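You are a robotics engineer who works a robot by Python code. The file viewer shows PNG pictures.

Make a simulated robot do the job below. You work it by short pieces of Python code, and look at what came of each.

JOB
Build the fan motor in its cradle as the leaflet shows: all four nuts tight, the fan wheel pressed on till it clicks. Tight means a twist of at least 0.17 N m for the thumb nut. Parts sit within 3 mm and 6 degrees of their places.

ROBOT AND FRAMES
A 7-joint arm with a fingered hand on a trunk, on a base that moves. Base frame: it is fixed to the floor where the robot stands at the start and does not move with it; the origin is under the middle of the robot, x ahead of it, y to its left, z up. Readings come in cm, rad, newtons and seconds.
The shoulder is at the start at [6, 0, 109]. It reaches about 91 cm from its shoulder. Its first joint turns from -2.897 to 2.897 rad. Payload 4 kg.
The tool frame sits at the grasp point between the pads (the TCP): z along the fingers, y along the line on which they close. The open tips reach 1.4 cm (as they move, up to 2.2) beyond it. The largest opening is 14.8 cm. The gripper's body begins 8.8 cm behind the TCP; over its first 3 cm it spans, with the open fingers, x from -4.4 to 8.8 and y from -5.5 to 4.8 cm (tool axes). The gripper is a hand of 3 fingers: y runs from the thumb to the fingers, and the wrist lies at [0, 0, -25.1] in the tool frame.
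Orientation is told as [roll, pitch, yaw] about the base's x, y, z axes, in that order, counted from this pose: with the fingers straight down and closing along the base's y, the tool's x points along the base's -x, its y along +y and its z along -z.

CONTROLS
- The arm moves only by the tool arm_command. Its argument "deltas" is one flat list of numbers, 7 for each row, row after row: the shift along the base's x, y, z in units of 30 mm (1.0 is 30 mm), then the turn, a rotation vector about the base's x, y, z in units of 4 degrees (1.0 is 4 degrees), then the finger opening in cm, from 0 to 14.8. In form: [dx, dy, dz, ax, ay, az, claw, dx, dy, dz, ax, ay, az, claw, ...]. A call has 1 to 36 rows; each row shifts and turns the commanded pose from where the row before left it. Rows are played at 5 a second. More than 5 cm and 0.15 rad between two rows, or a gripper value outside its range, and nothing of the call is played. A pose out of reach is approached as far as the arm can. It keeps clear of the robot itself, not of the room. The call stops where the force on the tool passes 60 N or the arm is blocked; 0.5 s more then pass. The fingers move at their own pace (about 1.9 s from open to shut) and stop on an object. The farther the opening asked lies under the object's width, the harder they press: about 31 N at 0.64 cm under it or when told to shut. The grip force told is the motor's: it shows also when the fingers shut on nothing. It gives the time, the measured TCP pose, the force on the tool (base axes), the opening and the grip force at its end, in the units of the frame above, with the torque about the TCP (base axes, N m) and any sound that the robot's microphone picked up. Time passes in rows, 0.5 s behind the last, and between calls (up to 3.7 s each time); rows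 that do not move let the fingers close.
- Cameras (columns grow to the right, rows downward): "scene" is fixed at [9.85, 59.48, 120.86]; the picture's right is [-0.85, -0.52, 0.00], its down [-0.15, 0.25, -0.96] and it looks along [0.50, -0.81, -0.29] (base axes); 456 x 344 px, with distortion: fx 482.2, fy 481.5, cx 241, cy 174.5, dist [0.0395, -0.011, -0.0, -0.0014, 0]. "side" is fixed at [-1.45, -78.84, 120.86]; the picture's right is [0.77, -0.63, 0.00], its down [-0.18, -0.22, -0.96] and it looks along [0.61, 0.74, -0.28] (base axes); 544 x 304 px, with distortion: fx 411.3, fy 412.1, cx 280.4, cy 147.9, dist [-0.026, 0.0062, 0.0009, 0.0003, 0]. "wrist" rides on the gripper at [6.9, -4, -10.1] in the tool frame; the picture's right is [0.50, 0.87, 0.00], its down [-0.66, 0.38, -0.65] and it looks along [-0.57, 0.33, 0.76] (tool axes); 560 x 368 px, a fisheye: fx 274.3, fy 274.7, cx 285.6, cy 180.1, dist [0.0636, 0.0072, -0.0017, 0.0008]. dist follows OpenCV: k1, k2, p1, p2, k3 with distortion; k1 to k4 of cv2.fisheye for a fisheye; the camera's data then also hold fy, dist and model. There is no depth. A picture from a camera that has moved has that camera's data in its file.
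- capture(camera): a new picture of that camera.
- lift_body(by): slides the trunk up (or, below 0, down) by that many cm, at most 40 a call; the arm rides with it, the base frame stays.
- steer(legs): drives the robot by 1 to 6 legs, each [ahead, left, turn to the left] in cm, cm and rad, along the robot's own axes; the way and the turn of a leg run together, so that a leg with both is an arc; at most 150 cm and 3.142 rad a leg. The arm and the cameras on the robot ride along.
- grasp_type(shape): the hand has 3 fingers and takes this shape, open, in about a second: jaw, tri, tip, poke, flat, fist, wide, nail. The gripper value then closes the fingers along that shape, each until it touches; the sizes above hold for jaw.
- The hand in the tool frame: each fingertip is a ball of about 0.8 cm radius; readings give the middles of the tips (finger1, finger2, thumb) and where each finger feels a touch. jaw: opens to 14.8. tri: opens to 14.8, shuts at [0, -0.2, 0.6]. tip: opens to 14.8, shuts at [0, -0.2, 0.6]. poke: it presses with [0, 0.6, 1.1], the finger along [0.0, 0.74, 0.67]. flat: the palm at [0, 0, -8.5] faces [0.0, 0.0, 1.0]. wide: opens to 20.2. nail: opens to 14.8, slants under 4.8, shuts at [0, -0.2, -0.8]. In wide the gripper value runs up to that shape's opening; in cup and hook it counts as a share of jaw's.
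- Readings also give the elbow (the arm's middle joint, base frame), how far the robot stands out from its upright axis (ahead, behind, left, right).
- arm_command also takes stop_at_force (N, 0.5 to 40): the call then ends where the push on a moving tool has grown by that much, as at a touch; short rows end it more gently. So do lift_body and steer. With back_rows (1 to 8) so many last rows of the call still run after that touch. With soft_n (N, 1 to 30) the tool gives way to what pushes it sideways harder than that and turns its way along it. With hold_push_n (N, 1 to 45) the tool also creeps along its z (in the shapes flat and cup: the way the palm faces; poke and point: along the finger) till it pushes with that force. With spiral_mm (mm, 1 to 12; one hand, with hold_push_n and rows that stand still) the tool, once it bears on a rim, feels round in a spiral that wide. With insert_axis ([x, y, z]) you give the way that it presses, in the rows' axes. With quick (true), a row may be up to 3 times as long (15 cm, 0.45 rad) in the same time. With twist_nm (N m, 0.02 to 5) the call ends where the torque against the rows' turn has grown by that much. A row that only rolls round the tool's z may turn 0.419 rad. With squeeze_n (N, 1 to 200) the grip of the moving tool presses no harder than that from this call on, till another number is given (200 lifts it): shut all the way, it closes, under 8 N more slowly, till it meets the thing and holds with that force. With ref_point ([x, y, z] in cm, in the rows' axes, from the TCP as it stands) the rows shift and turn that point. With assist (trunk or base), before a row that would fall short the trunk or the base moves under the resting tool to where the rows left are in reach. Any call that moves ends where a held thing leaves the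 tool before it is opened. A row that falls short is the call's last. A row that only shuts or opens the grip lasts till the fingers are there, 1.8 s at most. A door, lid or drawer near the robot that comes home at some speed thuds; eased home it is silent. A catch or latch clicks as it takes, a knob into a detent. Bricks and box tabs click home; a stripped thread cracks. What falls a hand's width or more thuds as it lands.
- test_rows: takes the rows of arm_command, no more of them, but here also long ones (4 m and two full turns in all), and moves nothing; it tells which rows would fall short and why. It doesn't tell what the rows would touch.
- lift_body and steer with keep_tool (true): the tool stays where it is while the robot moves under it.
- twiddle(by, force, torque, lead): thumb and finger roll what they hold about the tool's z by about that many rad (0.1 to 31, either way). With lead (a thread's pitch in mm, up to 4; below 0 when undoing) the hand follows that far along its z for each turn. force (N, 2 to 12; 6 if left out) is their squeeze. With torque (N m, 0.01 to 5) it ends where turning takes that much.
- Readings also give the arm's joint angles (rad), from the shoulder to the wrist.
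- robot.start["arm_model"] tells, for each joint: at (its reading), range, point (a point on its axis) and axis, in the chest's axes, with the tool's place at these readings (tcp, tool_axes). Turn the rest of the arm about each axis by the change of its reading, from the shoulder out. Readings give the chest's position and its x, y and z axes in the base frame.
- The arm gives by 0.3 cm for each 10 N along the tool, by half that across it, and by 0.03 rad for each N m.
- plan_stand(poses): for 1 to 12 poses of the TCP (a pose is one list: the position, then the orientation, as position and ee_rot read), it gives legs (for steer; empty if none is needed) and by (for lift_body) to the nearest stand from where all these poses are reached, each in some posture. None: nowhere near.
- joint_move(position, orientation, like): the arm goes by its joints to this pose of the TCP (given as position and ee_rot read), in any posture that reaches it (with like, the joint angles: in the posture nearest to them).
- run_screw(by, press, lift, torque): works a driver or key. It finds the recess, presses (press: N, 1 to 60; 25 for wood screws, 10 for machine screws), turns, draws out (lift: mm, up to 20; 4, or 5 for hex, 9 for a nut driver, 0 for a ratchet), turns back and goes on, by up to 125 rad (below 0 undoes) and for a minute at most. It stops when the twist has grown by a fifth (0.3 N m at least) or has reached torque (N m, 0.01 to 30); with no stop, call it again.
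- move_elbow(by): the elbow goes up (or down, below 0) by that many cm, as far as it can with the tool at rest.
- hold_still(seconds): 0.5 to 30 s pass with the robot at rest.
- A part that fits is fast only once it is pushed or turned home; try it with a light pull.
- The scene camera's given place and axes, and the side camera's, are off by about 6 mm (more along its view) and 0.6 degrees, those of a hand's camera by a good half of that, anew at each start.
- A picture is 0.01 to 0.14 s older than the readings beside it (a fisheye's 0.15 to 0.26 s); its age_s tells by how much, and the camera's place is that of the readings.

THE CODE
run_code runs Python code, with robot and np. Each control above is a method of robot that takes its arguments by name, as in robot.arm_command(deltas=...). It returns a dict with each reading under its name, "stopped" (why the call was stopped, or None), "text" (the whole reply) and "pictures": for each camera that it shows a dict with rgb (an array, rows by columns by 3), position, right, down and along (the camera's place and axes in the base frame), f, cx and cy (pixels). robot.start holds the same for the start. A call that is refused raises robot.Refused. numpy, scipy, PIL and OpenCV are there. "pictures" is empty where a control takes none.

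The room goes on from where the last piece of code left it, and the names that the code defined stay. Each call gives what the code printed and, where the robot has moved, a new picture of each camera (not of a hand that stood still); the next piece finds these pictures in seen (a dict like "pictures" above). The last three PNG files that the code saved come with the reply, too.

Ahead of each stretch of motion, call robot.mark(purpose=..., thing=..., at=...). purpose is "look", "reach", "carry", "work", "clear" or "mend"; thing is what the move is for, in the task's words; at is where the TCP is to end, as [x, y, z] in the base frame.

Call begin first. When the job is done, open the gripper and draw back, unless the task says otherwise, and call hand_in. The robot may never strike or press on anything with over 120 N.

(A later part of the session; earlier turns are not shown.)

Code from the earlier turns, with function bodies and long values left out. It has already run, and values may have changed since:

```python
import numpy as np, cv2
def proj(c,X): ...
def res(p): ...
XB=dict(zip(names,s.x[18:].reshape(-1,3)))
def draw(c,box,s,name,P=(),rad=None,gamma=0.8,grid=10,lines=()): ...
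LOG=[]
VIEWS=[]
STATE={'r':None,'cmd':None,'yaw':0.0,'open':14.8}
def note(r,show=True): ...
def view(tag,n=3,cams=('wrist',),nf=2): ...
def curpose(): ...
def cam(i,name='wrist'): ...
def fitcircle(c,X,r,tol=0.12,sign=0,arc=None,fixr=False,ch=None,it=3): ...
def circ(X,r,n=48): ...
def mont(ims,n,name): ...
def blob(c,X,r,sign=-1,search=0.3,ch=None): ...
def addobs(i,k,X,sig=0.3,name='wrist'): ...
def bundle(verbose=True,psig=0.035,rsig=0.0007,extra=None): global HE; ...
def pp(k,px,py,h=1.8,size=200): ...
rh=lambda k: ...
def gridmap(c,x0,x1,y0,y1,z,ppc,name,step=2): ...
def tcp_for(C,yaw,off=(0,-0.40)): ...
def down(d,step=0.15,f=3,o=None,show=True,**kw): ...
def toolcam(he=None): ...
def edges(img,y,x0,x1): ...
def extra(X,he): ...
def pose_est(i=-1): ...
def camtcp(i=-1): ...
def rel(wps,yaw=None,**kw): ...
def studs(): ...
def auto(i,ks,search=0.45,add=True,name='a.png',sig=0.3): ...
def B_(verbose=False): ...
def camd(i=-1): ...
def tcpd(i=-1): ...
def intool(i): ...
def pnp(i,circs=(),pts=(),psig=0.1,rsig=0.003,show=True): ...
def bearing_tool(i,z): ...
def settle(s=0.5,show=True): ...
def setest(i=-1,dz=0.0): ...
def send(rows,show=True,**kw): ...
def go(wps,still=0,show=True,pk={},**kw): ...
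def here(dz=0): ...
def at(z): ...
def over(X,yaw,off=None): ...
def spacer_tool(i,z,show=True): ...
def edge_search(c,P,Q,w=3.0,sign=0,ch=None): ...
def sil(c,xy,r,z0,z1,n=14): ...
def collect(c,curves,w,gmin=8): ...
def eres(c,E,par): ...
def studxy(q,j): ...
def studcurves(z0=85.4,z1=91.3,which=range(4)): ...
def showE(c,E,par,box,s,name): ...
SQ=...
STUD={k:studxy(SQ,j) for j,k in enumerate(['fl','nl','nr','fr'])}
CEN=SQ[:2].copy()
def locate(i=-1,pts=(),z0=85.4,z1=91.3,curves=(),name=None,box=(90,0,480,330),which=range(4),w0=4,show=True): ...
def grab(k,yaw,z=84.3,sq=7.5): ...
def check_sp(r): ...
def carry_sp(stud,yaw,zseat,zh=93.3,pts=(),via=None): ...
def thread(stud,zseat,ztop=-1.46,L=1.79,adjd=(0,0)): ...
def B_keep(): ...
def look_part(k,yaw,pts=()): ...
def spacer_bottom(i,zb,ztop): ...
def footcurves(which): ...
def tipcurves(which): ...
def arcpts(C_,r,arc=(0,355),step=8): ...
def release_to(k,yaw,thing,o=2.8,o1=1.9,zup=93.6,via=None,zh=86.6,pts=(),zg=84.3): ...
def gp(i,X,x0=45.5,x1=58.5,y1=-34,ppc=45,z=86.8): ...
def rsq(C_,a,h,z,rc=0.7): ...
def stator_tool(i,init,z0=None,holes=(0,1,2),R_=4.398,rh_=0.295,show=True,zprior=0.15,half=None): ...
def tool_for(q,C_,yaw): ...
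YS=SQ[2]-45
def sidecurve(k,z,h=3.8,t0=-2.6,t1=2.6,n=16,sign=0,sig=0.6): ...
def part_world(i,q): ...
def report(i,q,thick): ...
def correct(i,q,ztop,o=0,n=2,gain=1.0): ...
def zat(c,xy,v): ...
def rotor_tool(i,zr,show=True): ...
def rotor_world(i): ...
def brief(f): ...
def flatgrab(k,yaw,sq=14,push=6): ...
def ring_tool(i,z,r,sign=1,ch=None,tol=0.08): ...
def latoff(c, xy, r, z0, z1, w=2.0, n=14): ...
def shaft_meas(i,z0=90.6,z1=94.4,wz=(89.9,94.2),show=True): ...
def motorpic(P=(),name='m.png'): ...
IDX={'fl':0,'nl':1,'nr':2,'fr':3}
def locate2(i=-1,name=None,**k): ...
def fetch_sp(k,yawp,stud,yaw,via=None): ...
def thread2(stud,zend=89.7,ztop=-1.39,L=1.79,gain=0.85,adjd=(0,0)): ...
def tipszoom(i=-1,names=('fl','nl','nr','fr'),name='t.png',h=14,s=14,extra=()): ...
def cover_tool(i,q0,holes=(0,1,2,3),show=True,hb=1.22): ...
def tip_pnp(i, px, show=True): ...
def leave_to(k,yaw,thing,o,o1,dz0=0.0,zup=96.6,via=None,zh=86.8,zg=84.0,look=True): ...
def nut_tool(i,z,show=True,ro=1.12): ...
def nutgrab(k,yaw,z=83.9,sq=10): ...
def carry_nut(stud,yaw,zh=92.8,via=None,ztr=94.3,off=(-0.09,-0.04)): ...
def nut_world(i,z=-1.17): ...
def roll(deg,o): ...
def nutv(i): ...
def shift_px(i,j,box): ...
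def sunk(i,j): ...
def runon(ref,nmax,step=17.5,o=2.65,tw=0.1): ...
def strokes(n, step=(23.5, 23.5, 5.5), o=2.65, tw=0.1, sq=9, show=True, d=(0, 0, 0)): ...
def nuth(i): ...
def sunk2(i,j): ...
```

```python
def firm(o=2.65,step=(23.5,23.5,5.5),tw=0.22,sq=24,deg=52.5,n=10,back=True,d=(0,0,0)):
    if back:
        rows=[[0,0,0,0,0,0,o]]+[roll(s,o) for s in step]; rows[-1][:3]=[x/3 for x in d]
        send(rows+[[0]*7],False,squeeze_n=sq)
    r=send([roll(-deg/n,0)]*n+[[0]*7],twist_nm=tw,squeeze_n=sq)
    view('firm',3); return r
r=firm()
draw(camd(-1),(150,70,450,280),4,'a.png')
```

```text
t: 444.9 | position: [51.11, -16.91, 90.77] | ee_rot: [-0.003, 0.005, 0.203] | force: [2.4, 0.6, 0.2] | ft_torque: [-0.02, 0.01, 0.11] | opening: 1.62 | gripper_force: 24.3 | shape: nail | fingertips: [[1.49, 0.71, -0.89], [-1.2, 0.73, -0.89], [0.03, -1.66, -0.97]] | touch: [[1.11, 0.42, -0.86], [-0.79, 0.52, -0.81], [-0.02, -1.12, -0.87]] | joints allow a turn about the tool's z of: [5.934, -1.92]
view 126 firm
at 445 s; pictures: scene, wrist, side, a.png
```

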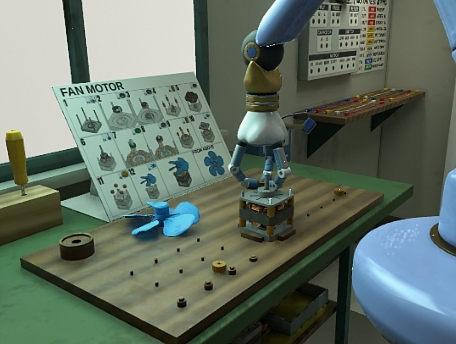

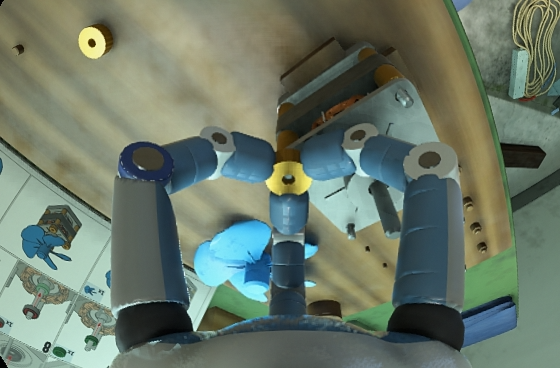

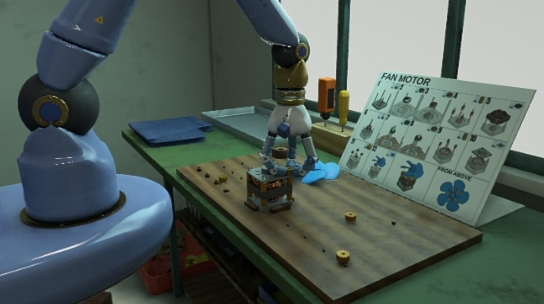

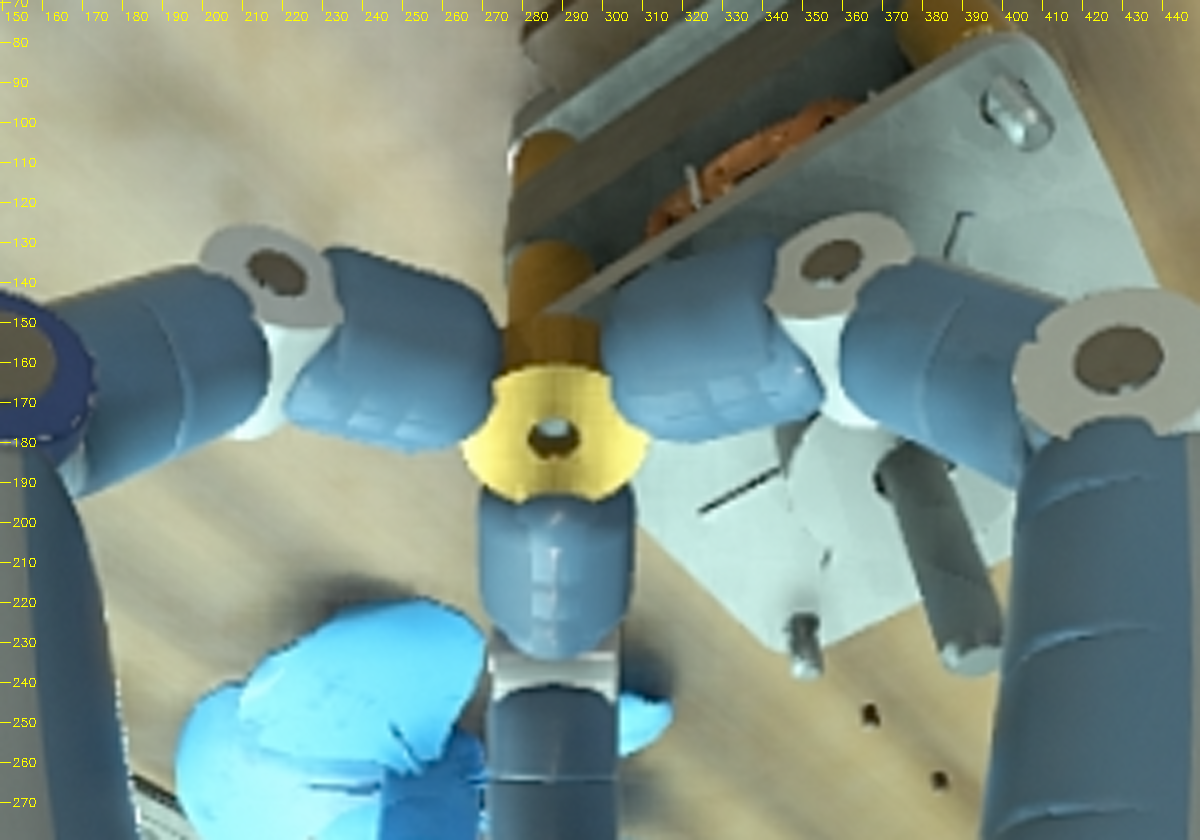

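```python
r=firm(sq=31)
draw(camd(-1),(150,70,450,280),4,'a.png')
```

```text
t: 451.4 | position: [51.23, -16.78, 91.0] | ee_rot: [-0.006, -0.002, 0.204] | force: [2.9, -0.2, 0.3] | ft_torque: [-0.09, -0.08, 0.22] | opening: 1.64 | gripper_force: 30.9 | shape: nail | fingertips: [[1.62, 0.68, -0.76], [-1.16, 0.75, -0.87], [0.1, -1.6, -0.9]] | touch: [[1.26, 0.43, -0.68], [-0.57, 0.61, -0.46], [0.1, -1.16, -0.41]] | joints allow a turn about the tool's z of: [5.934, -1.92]
view 127 firm
at 451 s; pictures: scene, wrist, side, a.png
```

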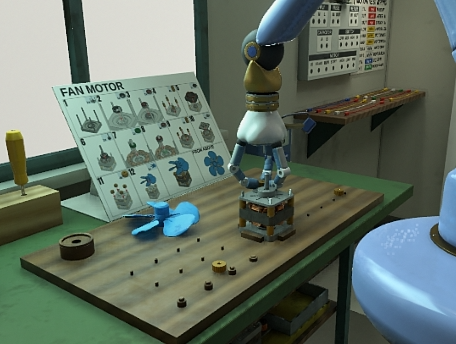

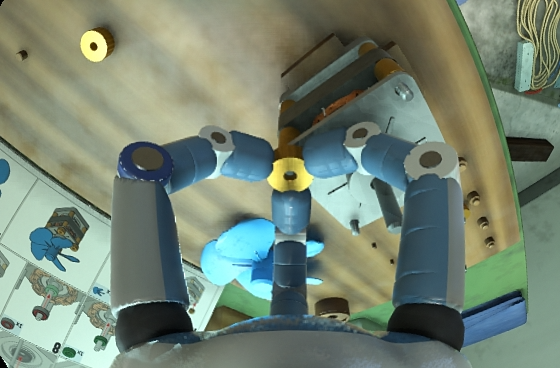

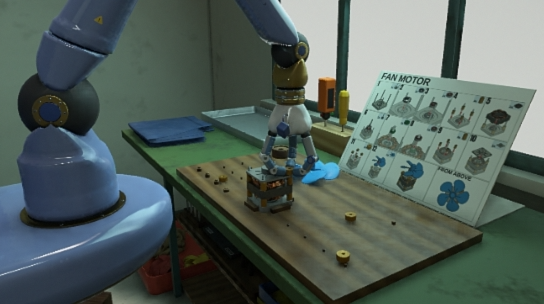

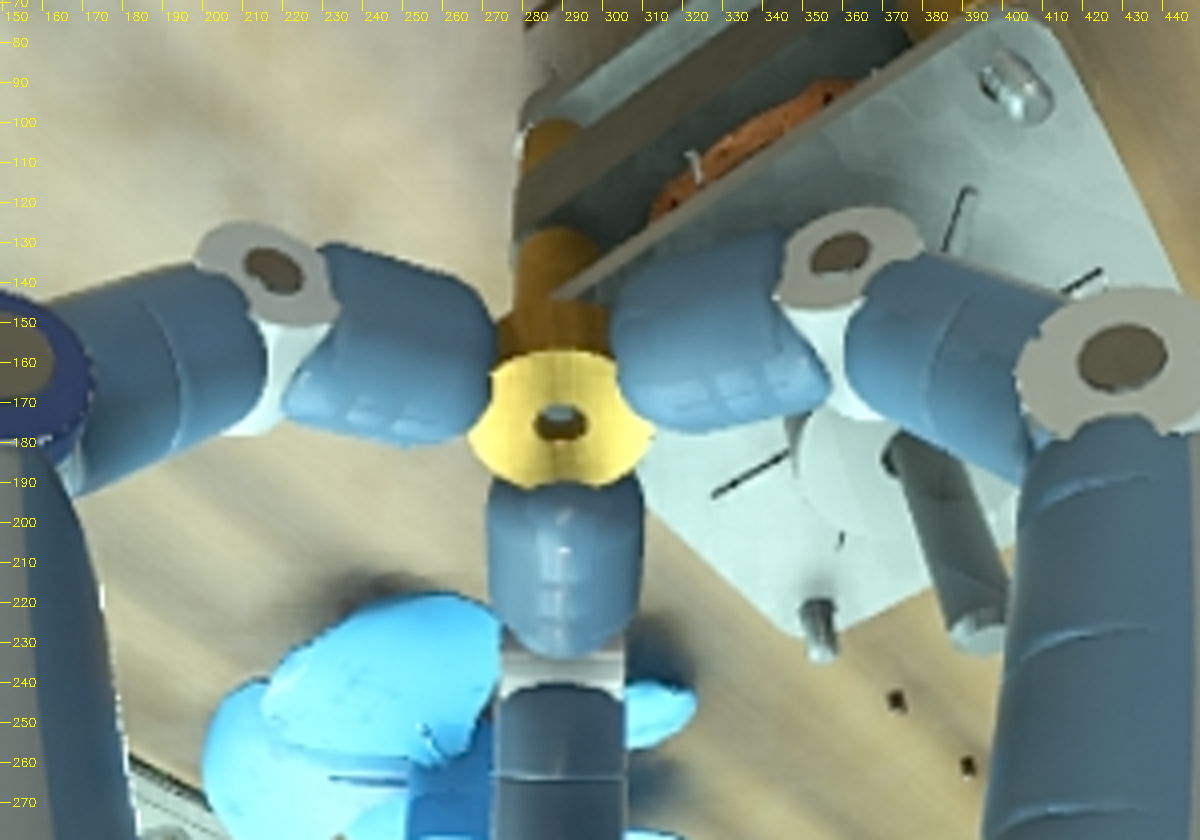

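```python
def torq(n=3):
    T=[]
    for k in range(n):
        r=robot.hold_still(seconds=0.5); T.append(r['ft_torque']); note(r,False)
    print('t',r['t'],'torques',T,'mean force',r.get('mean force',r.get('mean_force')),'touch',r.get('touch'))
    return np.mean(T,0)
print(torq(3))
```

```text
t 452.9 torques [[-0.08, -0.11, 0.24], [-0.06, -0.12, 0.18], [-0.06, -0.09, 0.22]] mean force [3.17, -0.22, 0.37] touch [[1.17, 0.41, -0.68], [-0.76, 0.6, -0.35], [0.07, -1.2, -0.42]]
[-0.067 -0.107  0.213]
at 453 s; pictures: scene, wrist, side
```

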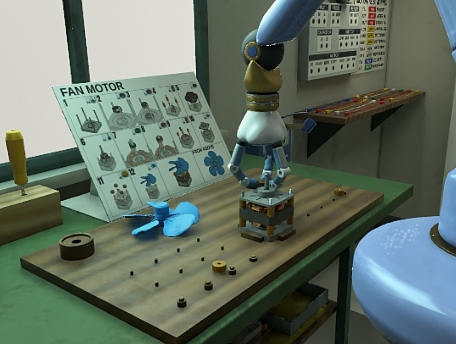

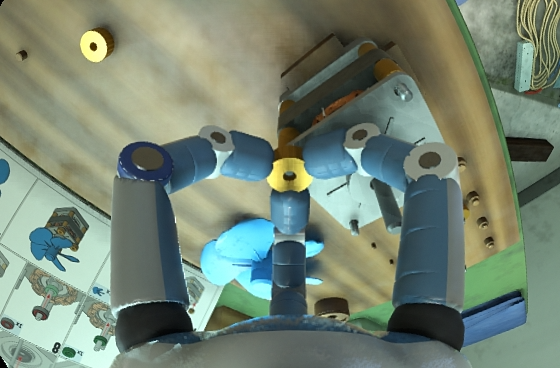

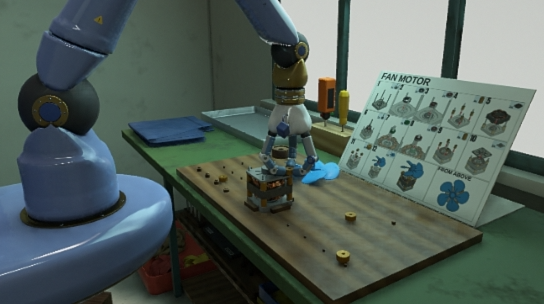

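```python
r=firm(sq=31,tw=0.26,step=(23.5,17),deg=40.5,n=10,d=(0.0,0,0))
print(torq(2))
draw(camd(-1),(150,70,450,280),4,'a.png')
```

```text
t: 459.9 | position: [51.03, -16.73, 90.97] | ee_rot: [-0.003, 0.005, 0.213] | force: [0.9, 1.2, -1.1] | ft_torque: [0.02, -0.02, 0.29] | opening: 1.65 | gripper_force: 30.0 | shape: nail | fingertips: [[1.53, 0.58, -0.93], [-1.15, 0.81, -0.81], [-0.07, -1.72, -0.92]] | touch: [[1.09, 0.31, -0.53], [-0.62, 0.58, -0.41], [-0.01, -1.22, -0.61]] | joints allow a turn about the tool's z of: [5.934, -1.92]
view 128 firm
t 460.9 torques [[0.04, 0.03, 0.31], [0.01, 0.01, 0.29]] mean force [-1.27, 2.35, 0.36] touch [[1.03, 0.39, -0.39], [-0.88, 0.56, -0.44], [0.0, -1.15, -0.62]]
[0.025 0.02  0.3  ]
at 461 s; pictures: scene, wrist, side, a.png
```

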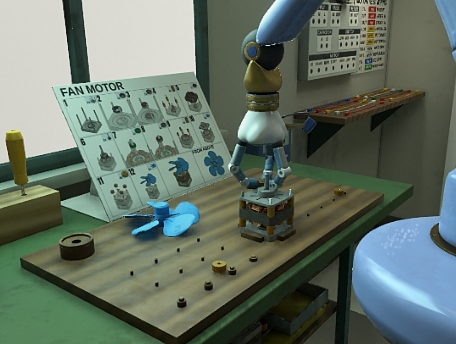

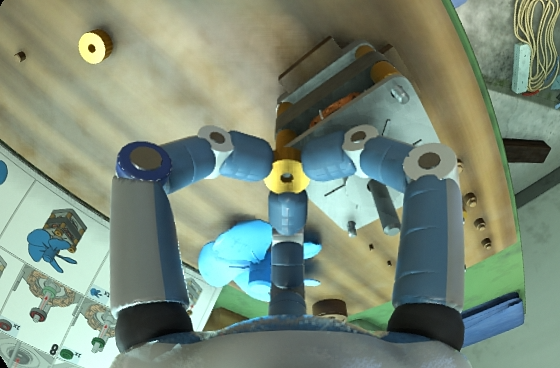

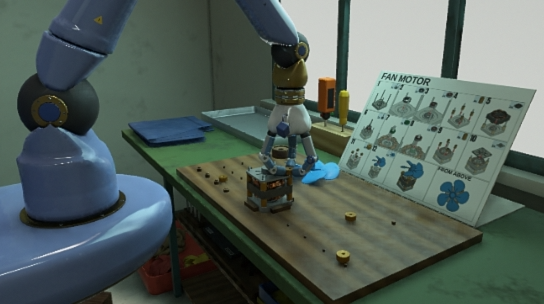

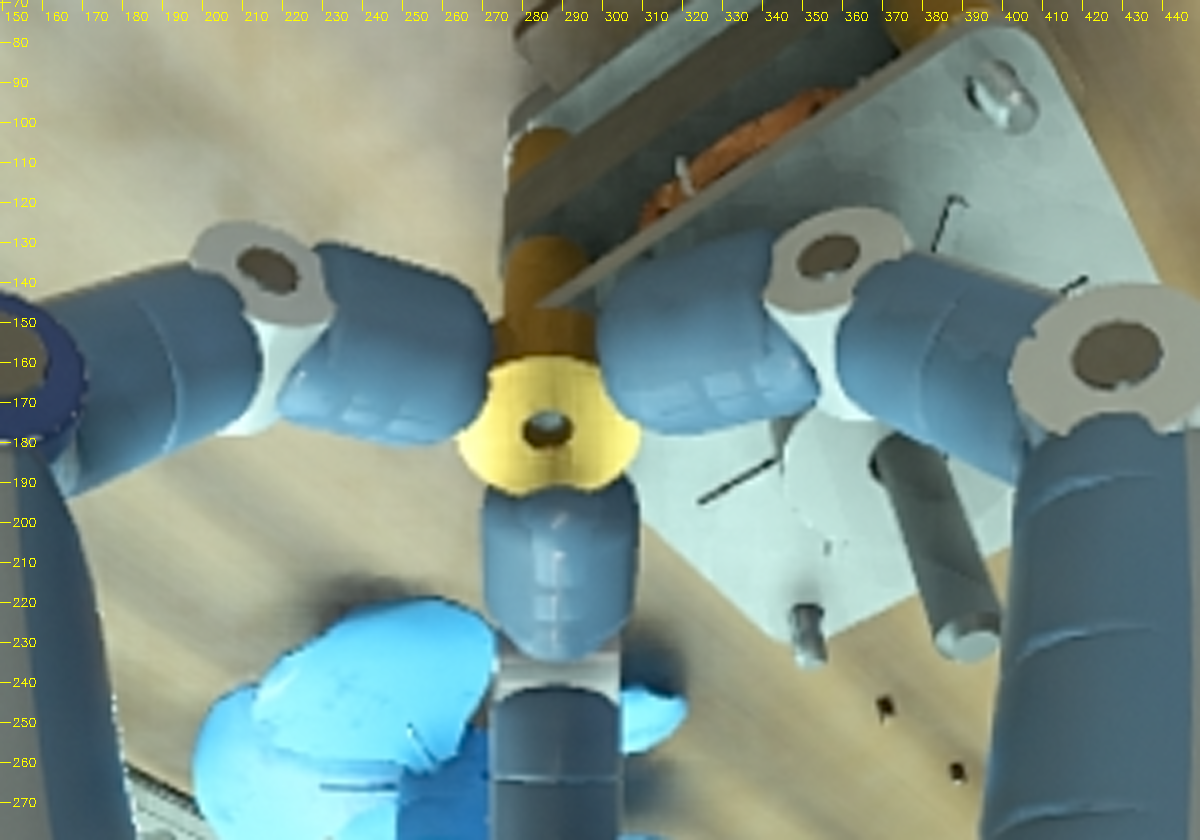

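```python
print([ (l['t'],l.get('sound'),l.get('sounds')) for l in LOG[-40:] if any('sound' in k for k in l)])
p,R=curpose(); STATE['est']=(np.array([51.1,-16.82,90.95]),R)
leave_to('nut1',-9,'thumb nut',3.5,3.0,zup=96.2,zh=86.8)
draw(camd(-1),(200,70,370,220),6,'a.png',P=[XB['nut1']])
motorpic([[*STUD[k],91.79] for k in STUD])
```

```text
[]
t: 465.8 | position: [47.42, 3.84, 86.87] | ee_rot: [0.007, 0.001, -0.169] | force: [-0.3, -0.1, 0.4] | mean force: [0.17, -0.03, 0.1] | ft_torque: [0.01, -0.01, 0.0] | opening: 3.4 | gripper_force: 0.0 | shape: nail | fingertips: [[2.17, 1.34, -0.82], [-2.21, 1.29, -0.77], [-0.05, -2.49, -0.76]] | joints allow a turn about the tool's z of: [5.061, -2.967]
rows 16 err [0.04 0.06 0.07] rot err deg [ 0.41 -0.01 -0.68]
view 129 above nut1
locate 129 [-0.1   -0.069 -0.056 -0.001  0.001 -0.   ] n 0 med None [array([-0. , -0.1])] tcp [47.397  3.727 86.876] tilt [-0.     0.005]
part [47.45   3.808 85.097] 0.30946954257215153 [-0.032 -0.008  0.   ]
off [-0.044  0.046]
at 466 s; pictures: scene, wrist, side, a.png, m.png
```

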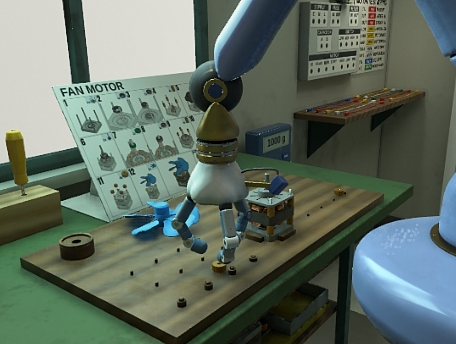

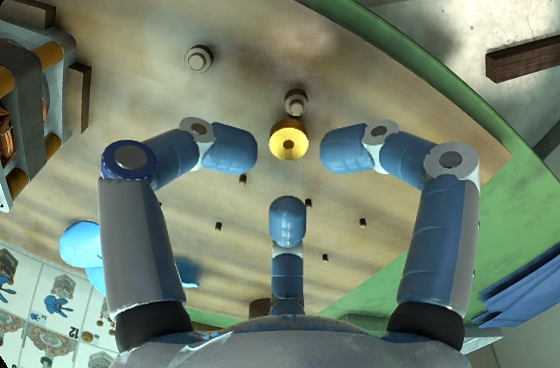

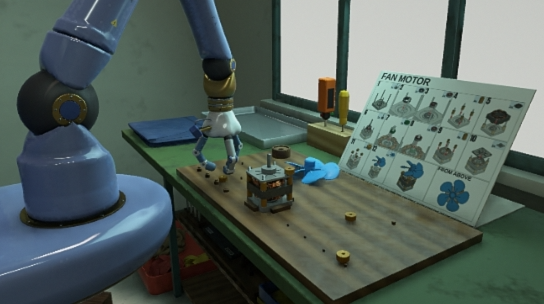

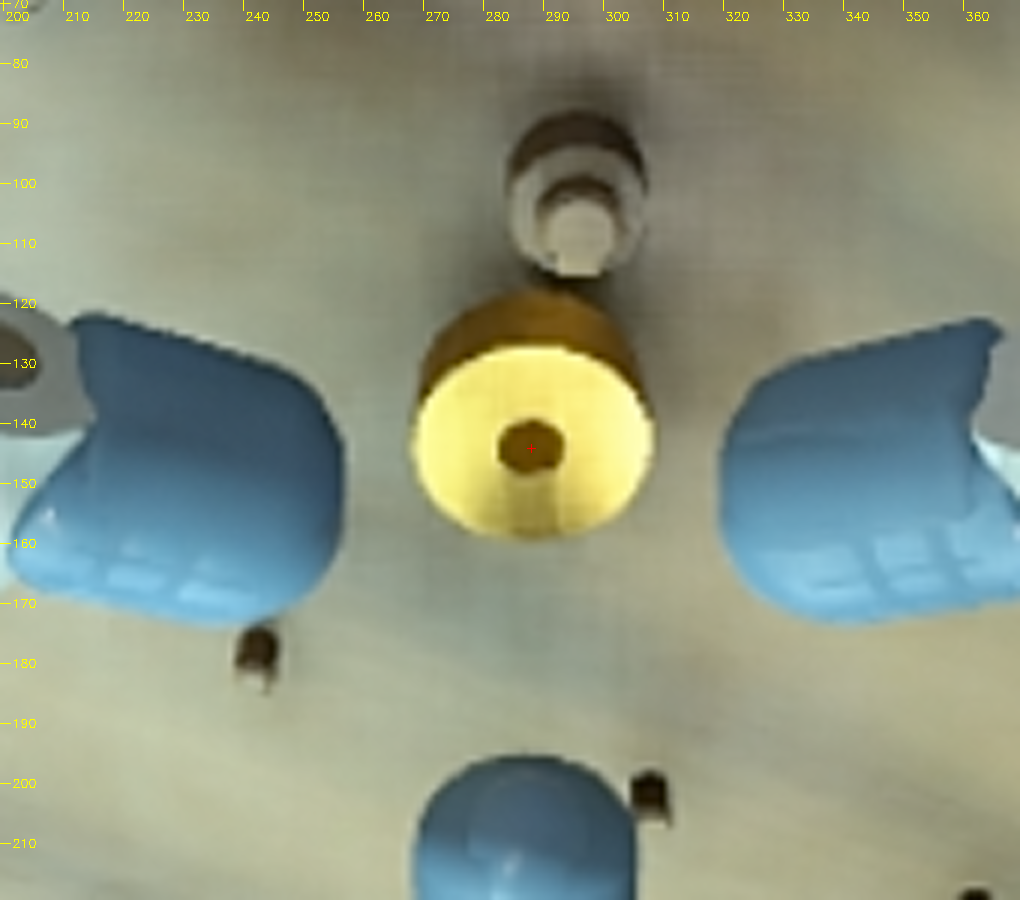

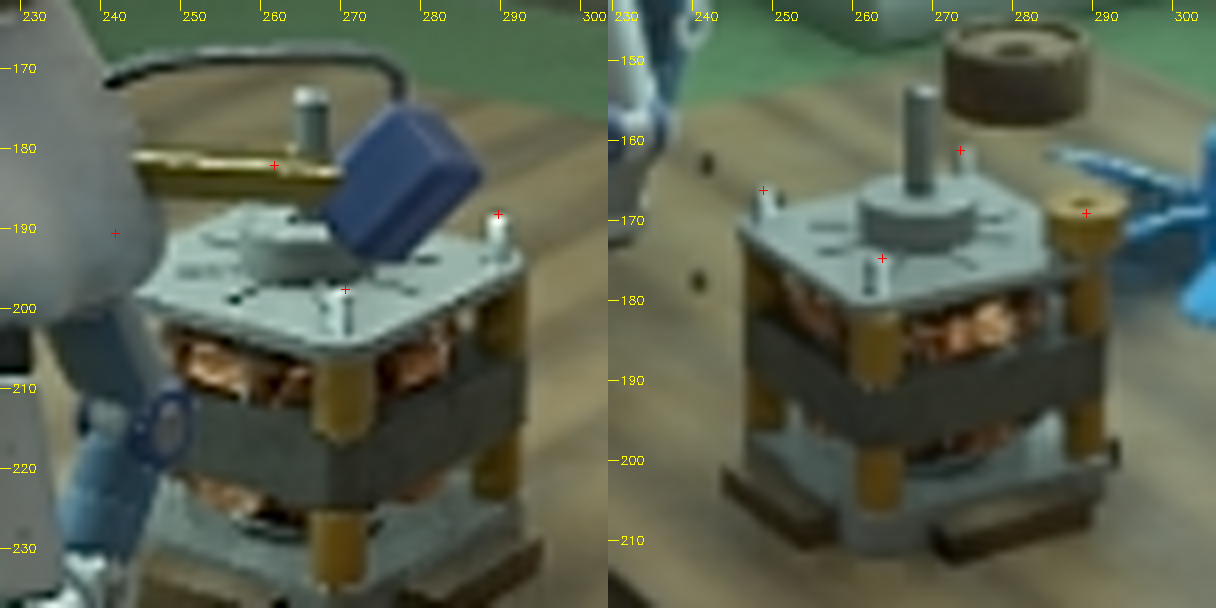

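```python
def shift_fixed(i,j,nm,X,hw=5,hh=4):
    c=cam(i,nm); u=proj(c,np.array([X]))[0]
    A=VIEWS[i][nm]['rgb'].astype(np.float32);B=VIEWS[j][nm]['rgb'].astype(np.float32)
    A=A[...,0]-A[...,2];B=B[...,0]-B[...,2]
    x0,y0=int(round(u[0]))-hw-2,int(round(u[1]))-hh
    def cen(I):
        p=I[y0:y0+2*hh,x0:x0+2*hw+4].mean(0); return p
    pa,pb=cen(A),cen(B); xs=np.arange(len(pa)); best=[]
    for s in np.arange(-2,2.01,0.05):
        a=np.interp(xs[2:-2]-s,xs,pa); b=pb[2:-2]; best.append((-np.corrcoef(a,b)[0,1],s))
    q,s=min(best); J=(proj(c,np.array([X])+[[0.1,0,0]])[0][0]-u[0],proj(c,np.array([X])+[[0,0.1,0]])[0][0]-u[0])
    return s,-q,np.array(J)/0.1
A=[];B=[]
for nm,k,z in(('scene','nl',89.4),('scene','nl',85.9),('scene','nr',89.3),('scene','nr',85.8),('side','nl',89.3),('side','nl',85.7),('side','nr',89.4),('side','nr',85.9),('side','fr',85.8),('side','fr',89.3)):
    s,q,J=shift_fixed(109,129,nm,[*STUD[k],z],5,2); rr=STUD[k]-CEN
    print(nm,k,z,round(s,2),round(q,3))
    if q>0.93: A.append([J[0],J[1],J@np.array([-rr[1],rr[0]])]);B.append(s)
sol=np.linalg.lstsq(np.array(A),np.array(B),rcond=None)[0]; print(sol[:2],np.degrees(sol[2]),np.array(A)@sol-B)
print(SQ)
```

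```text
scene nl 89.4 -0.85 0.998
scene nl 85.9 -0.7 1.0
scene nr 89.3 1.5 0.995
scene nr 85.8 0.65 0.997
side nl 89.3 0.05 1.0
side nl 85.7 0.1 1.0
side nr 89.4 -0.25 0.994
side nr 85.9 -0.8 1.0
side fr 85.8 -0.05 1.0
side fr 89.3 -0.15 0.999
[-0.059 -0.115] -2.6023740090403105 [ 0.328  0.185 -0.688  0.152  0.29   0.236 -0.594 -0.034  0.01   0.109]
[ 48.527 -13.457  38.779   4.398   0.246]
at 466 s; pictures: none, as the robot has not moved
```

```python
SQ0=np.array(SQ).copy(); CEN0=np.array(CEN).copy()
def set_motor(dx,dy,dyaw):
    global CEN,YS
    SQ[0]=SQ0[0]+dx;SQ[1]=SQ0[1]+dy;SQ[2]=SQ0[2]+dyaw; CEN=np.array(SQ[:2]); YS=SQ[2]-45
    for k,j in IDX.items():
        a=np.radians(SQ[2]+90*j); STUD[k]=CEN+SQ[3]*np.array([np.cos(a),np.sin(a)])
set_motor(0,0,-1.6); print(STUD)
r=nutgrab('nut1',-19,z=83.88)
for z in(-1.17,-1.27): nut_tool(-1,z,ro=1.07)
ok=1.6<r['opening']<2.2 and all(x is not None for x in r['touch']); print(ok)
if ok:
    carry_nut('nl',-22.8,via=[46.6,-3.5,94.4])
    locate(-1,which=[],curves=studcurves(90.9,91.6,[0,1,2]),name='b.png',box=(150,60,400,260))
    print(nut_world(-1),STUD['nl'])
    tipszoom(-1,('fl','nr','nl'))
```

```text
{'fl': array([ 52.03, -10.8 ]), 'nl': array([45.869, -9.954]), 'nr': array([ 45.023, -16.115]), 'fr': array([ 51.184, -16.961])}
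t: 469.1 | position: [47.49, 3.94, 83.81] | ee_rot: [-0.004, 0.005, -0.328] | force: [0.3, 0.4, 0.4] | mean force: [-0.23, -0.1, 0.06] | ft_torque: [0.01, 0.02, -0.01] | opening: 1.83 | gripper_force: 7.0 | shape: nail | fingertips: [[1.47, 0.81, -0.71], [-1.43, 0.77, -0.97], [0.02, -1.79, -0.93]] | touch: [[0.93, 0.45, -0.83], [-0.9, 0.5, -0.95], [0.02, -1.3, -0.86]] | joints allow a turn about the tool's z of: [4.887, -3.142]
view 130 nut1 shut
nut hole [-0.233  0.034 -1.17 ] 0.316 outer [-0.232  0.028 -1.17 ] 1.095 0.008
nut hole [-0.157 -0.008 -1.27 ] 0.313 outer [-0.155 -0.016 -1.27 ] 1.085 0.008
True
t: 472.0 | position: [45.8, -9.92, 92.68] | ee_rot: [-0.006, 0.001, -0.397] | force: [0.0, 0.4, -0.7] | mean force: [0.28, -0.04, -0.64] | ft_torque: [0.0, 0.0, 0.01] | opening: 1.81 | gripper_force: 7.1 | shape: nail | fingertips: [[1.39, 0.68, -0.91], [-1.43, 0.77, -0.97], [0.02, -1.79, -0.93]] | touch: [[0.93, 0.5, -0.89], [-0.92, 0.52, -0.93], [0.09, -1.17, -0.9]] | joints allow a turn about the tool's z of: [5.236, -2.793]
rows 14 err [-0.   -0.04 -0.12] rot err deg [-0.29  0.19  0.05]
view 131 nut over nl
locate 131 [-0.009 -0.093  0.    -0.001  0.    -0.   ] n 81 med 0.23 [] tcp [45.776 -9.893 92.723] tilt [-0.004 -0.006]
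(array([45.986, -9.994, 92.593]), array([-0.233, -0.012, -1.17 ]), np.float64(1.0986588089514733)) [45.869 -9.954]
[261.4 226.7]
[169.3 128.1]
[285.9 153.4]
at 472 s; pictures: scene, wrist, side, b.png, t.png
```

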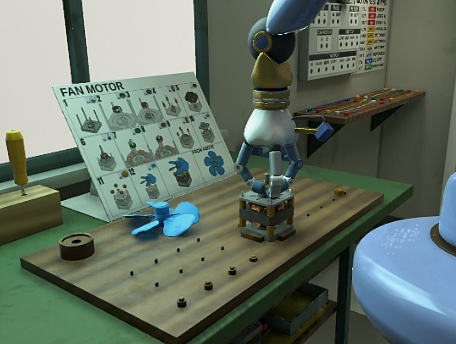

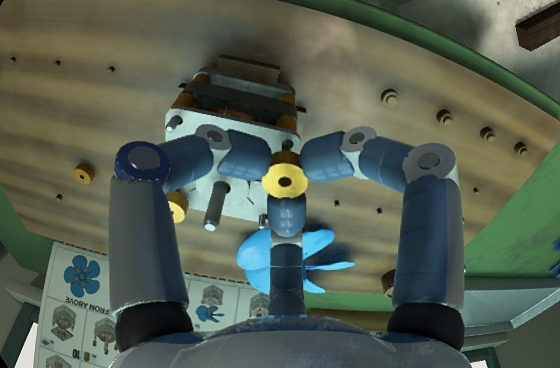

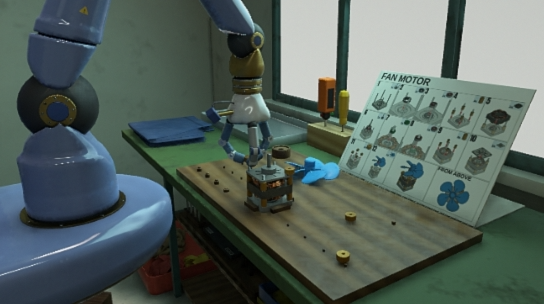

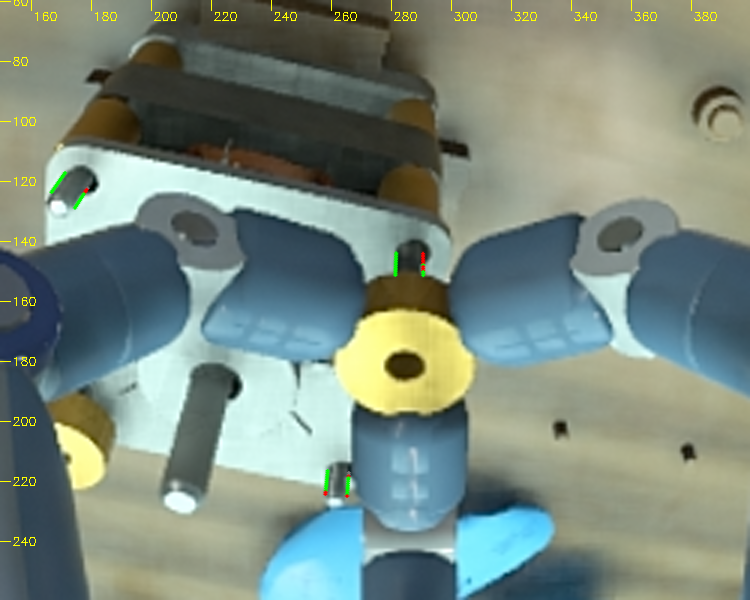

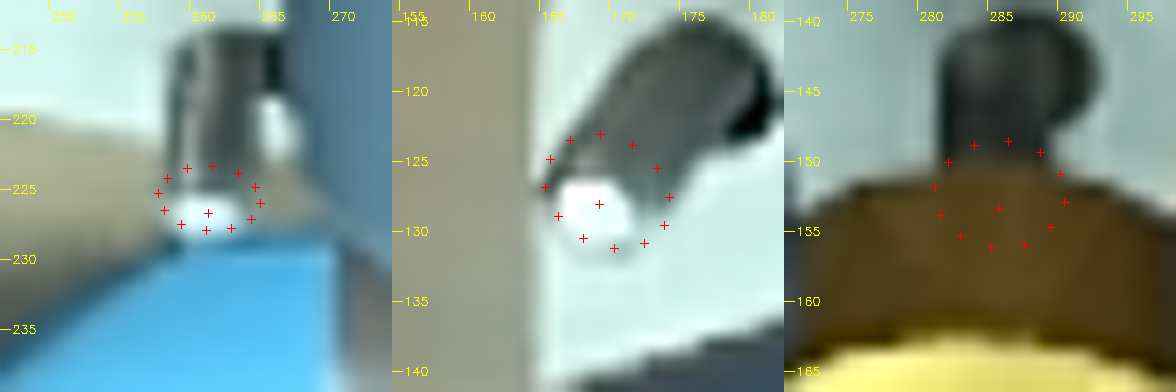

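```python
def set_on(stud,z,gain=0.85,adjd=(0,0)):
    W,X2,r2=nut_world(-1,z); d=(STUD[stud]-W[:2])*gain+adjd; print(W,X2,r2,d)
    a=W[2]-92.05; n=max(int(np.ceil(a/0.4)),1)
    rows=[[d[0]/3,d[1]/3,-a/n/3,0,0,0,0]]+[[0,0,-a/n/3,0,0,0,0]]*(n-1)+[[0,0,-0.14/3,0,0,0,0]]*9
    r=send(rows,stop_at_force=2.5)
    view('nut on '+stud,4,cams=('wrist','side','scene'))
    print('nut top by reading',r['position'][2]-z)
    return r
r=set_on('nl',-1.32)
draw(camd(-1),(150,70,450,280),4,'a.png')
motorpic([[*STUD['nl'],z] for z in(90.79,92.09)])
```

```text
[ 45.859 -10.01   92.744] [-0.121 -0.076 -1.32 ] 1.0832892386297703 [0.009 0.048]
t: 474.6 | position: [45.75, -9.88, 91.14] | ee_rot: [-0.006, 0.001, -0.397] | force: [-0.2, -0.8, -2.5] | ft_torque: [-0.01, -0.02, -0.02] | opening: 1.45 | gripper_force: 7.3 | shape: nail | fingertips: [[1.11, 0.58, -0.96], [-1.14, 0.67, -1.06], [0.08, -1.48, -0.86]] | touch: [[0.8, 0.44, -0.74], [-0.88, 0.36, -0.81], [-0.02, -1.16, -0.91]] | joints allow a turn about the tool's z of: [5.236, -2.793] | stopped in row 10: the force on the tool changed by as much as was asked; the commanded pose now lies on the row's line, as far along as the tool got
view 132 nut on nl
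nut top by reading 92.46
at 475 s; pictures: scene, wrist, side, a.png, m.png
```

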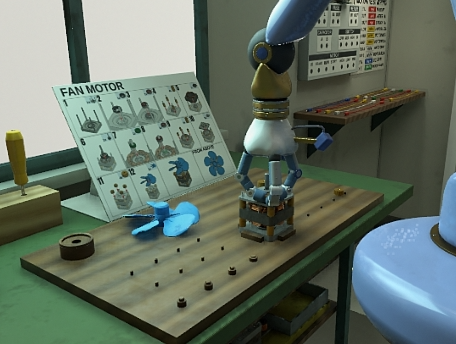

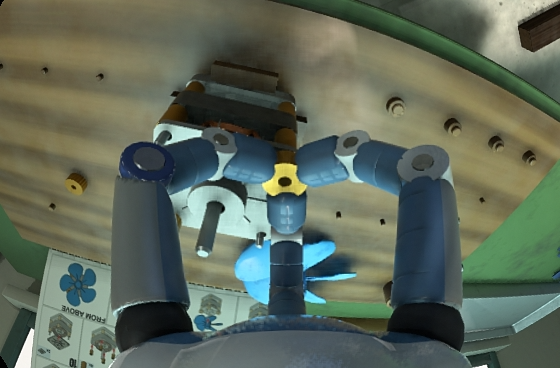

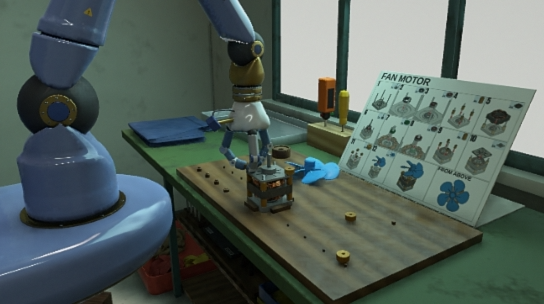

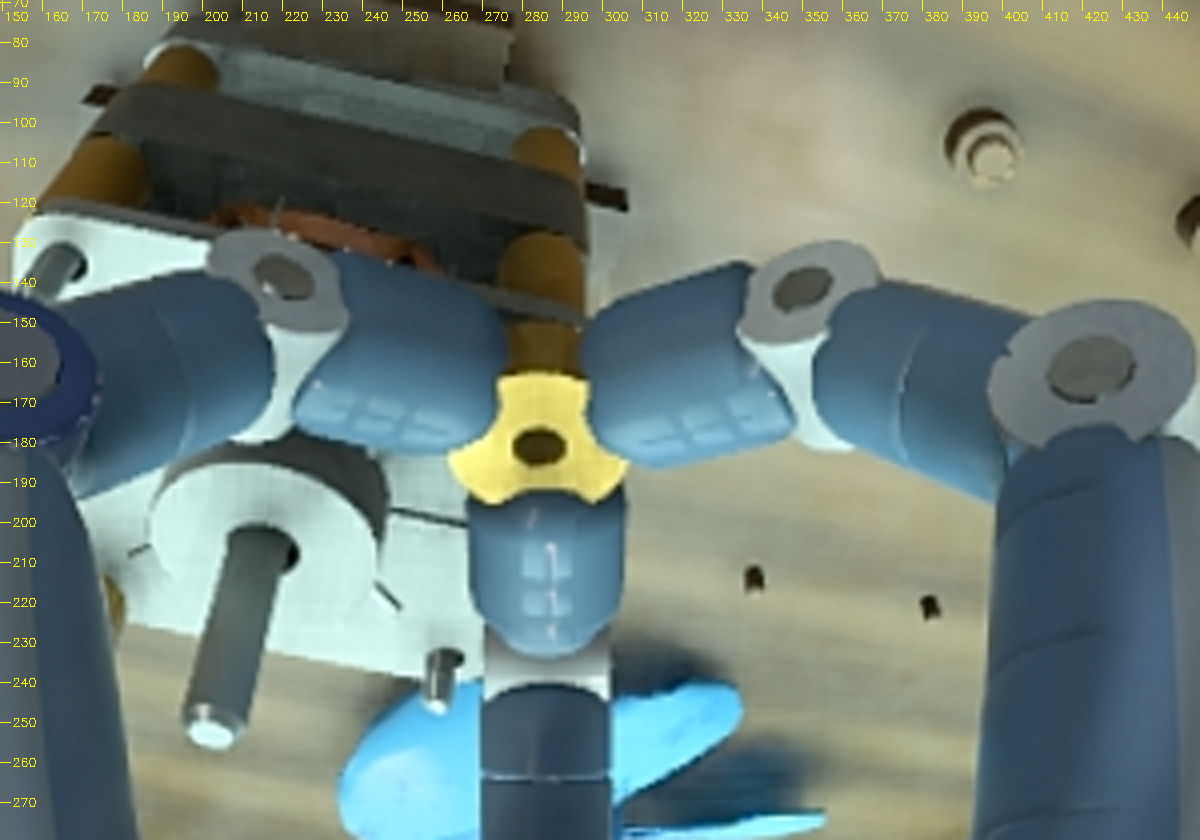

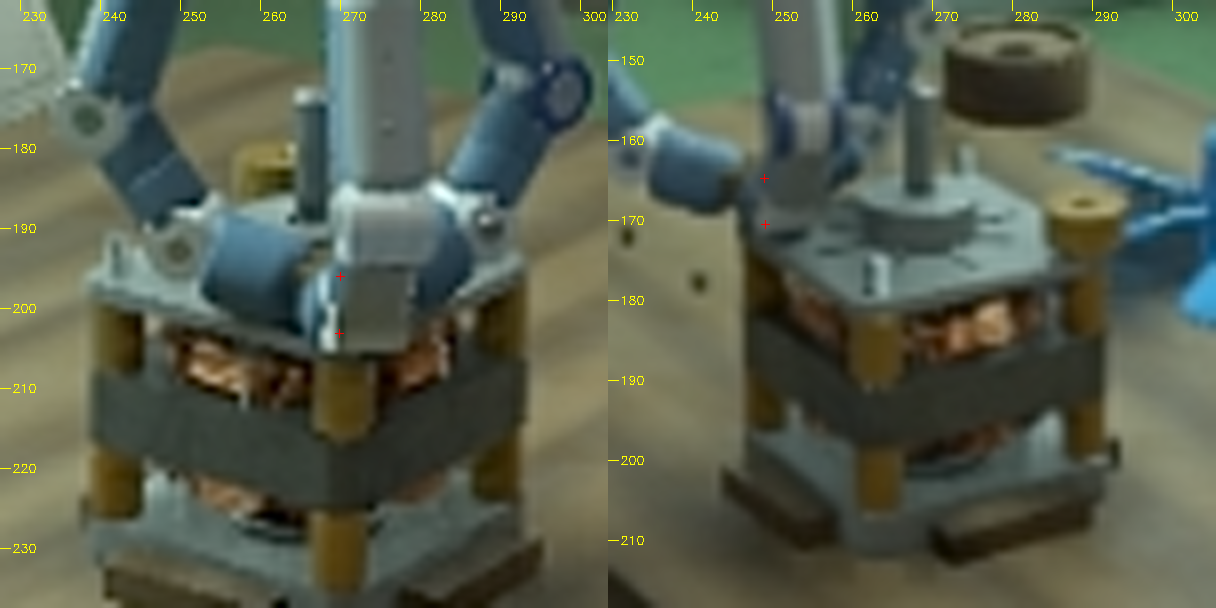

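```python
def strokes(n,step=(23.5,23.5,5.5),o=2.65,tw=0.1,sq=9,show=True,d=(0,0,0),pre=()):
    one=[[0,0,0,0,0,0,o]]+[roll(s,o) for s in step]+[[0]*7]+[roll(-s,0) for s in step]+[[0]*7]
    rows=[list(x) for x in one*n]
    rows[3][:3]=[x/3 for x in d]
    return send([list(x) for x in pre]+rows,show,twist_nm=tw,squeeze_n=sq)
robot.mark(purpose='work',thing='thumb nut',at=[45.75,-9.88,90.95])
r=strokes(3,d=(0,-0.03,-0.15),pre=[roll(-20,0),roll(-6,0),[0]*7])
view('strokes nl',3); REF=len(VIEWS)-1; print(nuth(REF))
draw(camd(-1),(150,70,450,280),4,'a.png')
```

```text
t: 485.3 | position: [45.75, -9.95, 90.88] | ee_rot: [-0.005, 0.001, -0.85] | force: [1.6, 1.8, 0.2] | ft_torque: [-0.03, 0.04, 0.02] | opening: 1.74 | gripper_force: 9.0 | shape: nail | fingertips: [[1.31, 0.69, -0.89], [-1.18, 0.9, -0.95], [0.08, -1.7, -0.85]] | touch: [[0.81, 0.42, -0.89], [-0.88, 0.42, -0.84], [-0.06, -1.29, -0.89]] | joints allow a turn about the tool's z of: [4.712, -3.316]
view 133 strokes nl
[282.55 183.06]
at 485 s; pictures: scene, wrist, side, a.png
```

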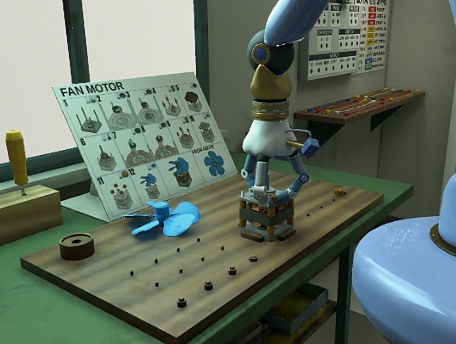

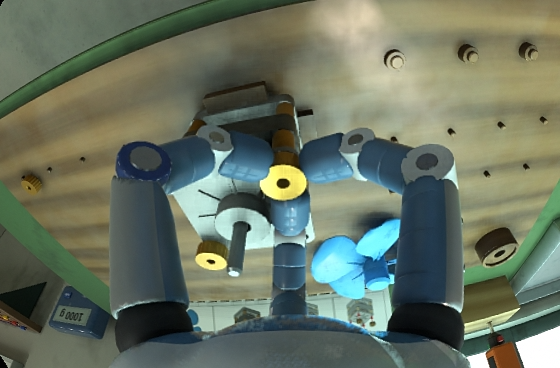

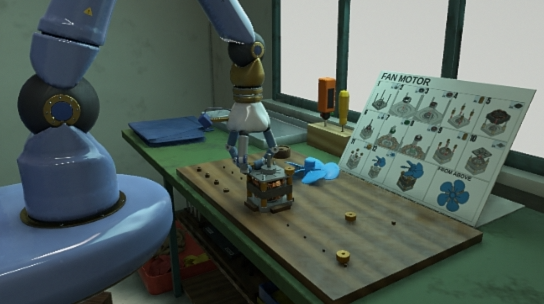

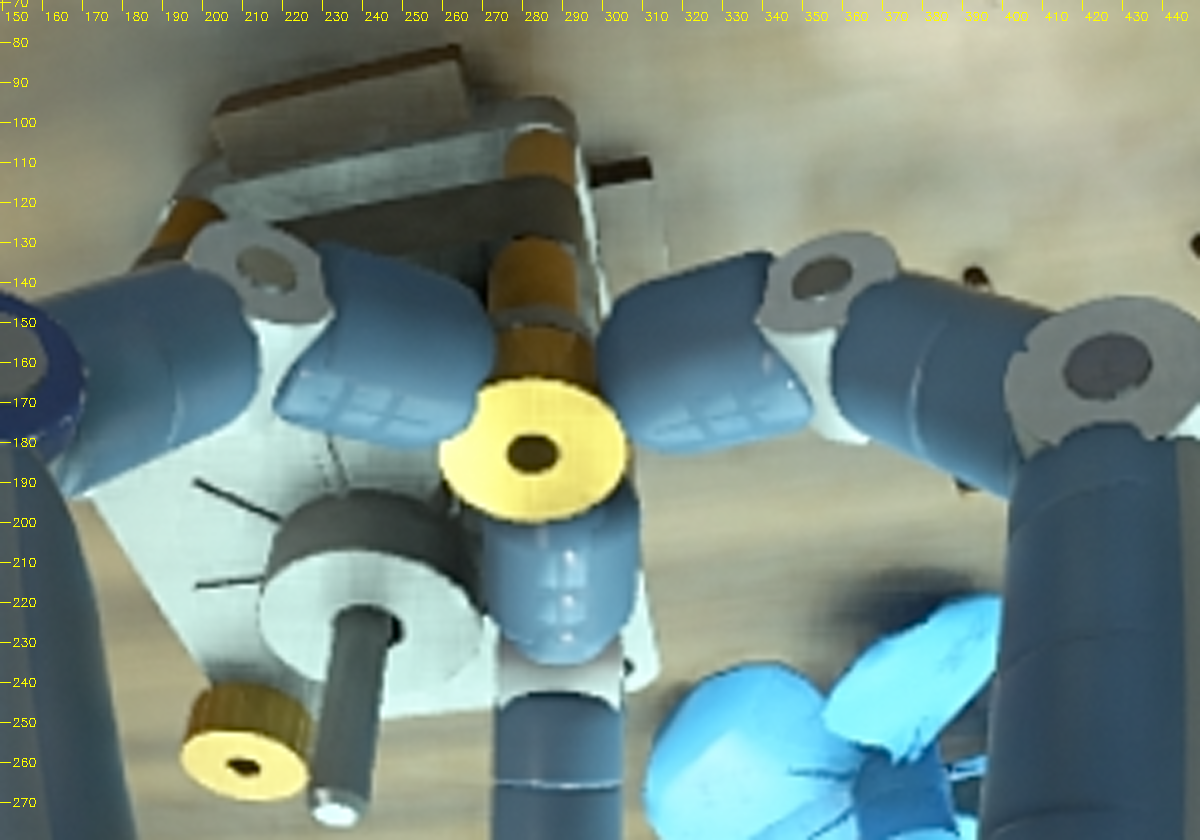

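```python
def runon(ref,nmax,n=4,thr=0.055,d0=(0,0,0)):
    for k in range(nmax):
        r=strokes(n,show=False,d=d0 if k==0 else (0,0,0)); view('strokes',3)
        print(r['t'],r['position'],r['ee_rot'],'F',r['force'],'T',r['ft_torque'],r['opening'],r['stopped'],nuth(-1),sunk2(ref,len(VIEWS)-1))
        if r['stopped'] or r['ft_torque'][2]>thr: break
    return r
r=runon(REF,5)
draw(camd(-1),(150,70,450,280),4,'a.png')
```

```text
view 134 strokes
498.9 [45.78, -9.94, 91.06] [-0.003, 0.004, -0.851] F [2.2, -4.1, -0.6] T [0.01, 0.04, 0.06] 1.79 None [284.27 181.91] [ 0.347 -1.15   0.117]
at 499 s; pictures: scene, wrist, side, a.png
```

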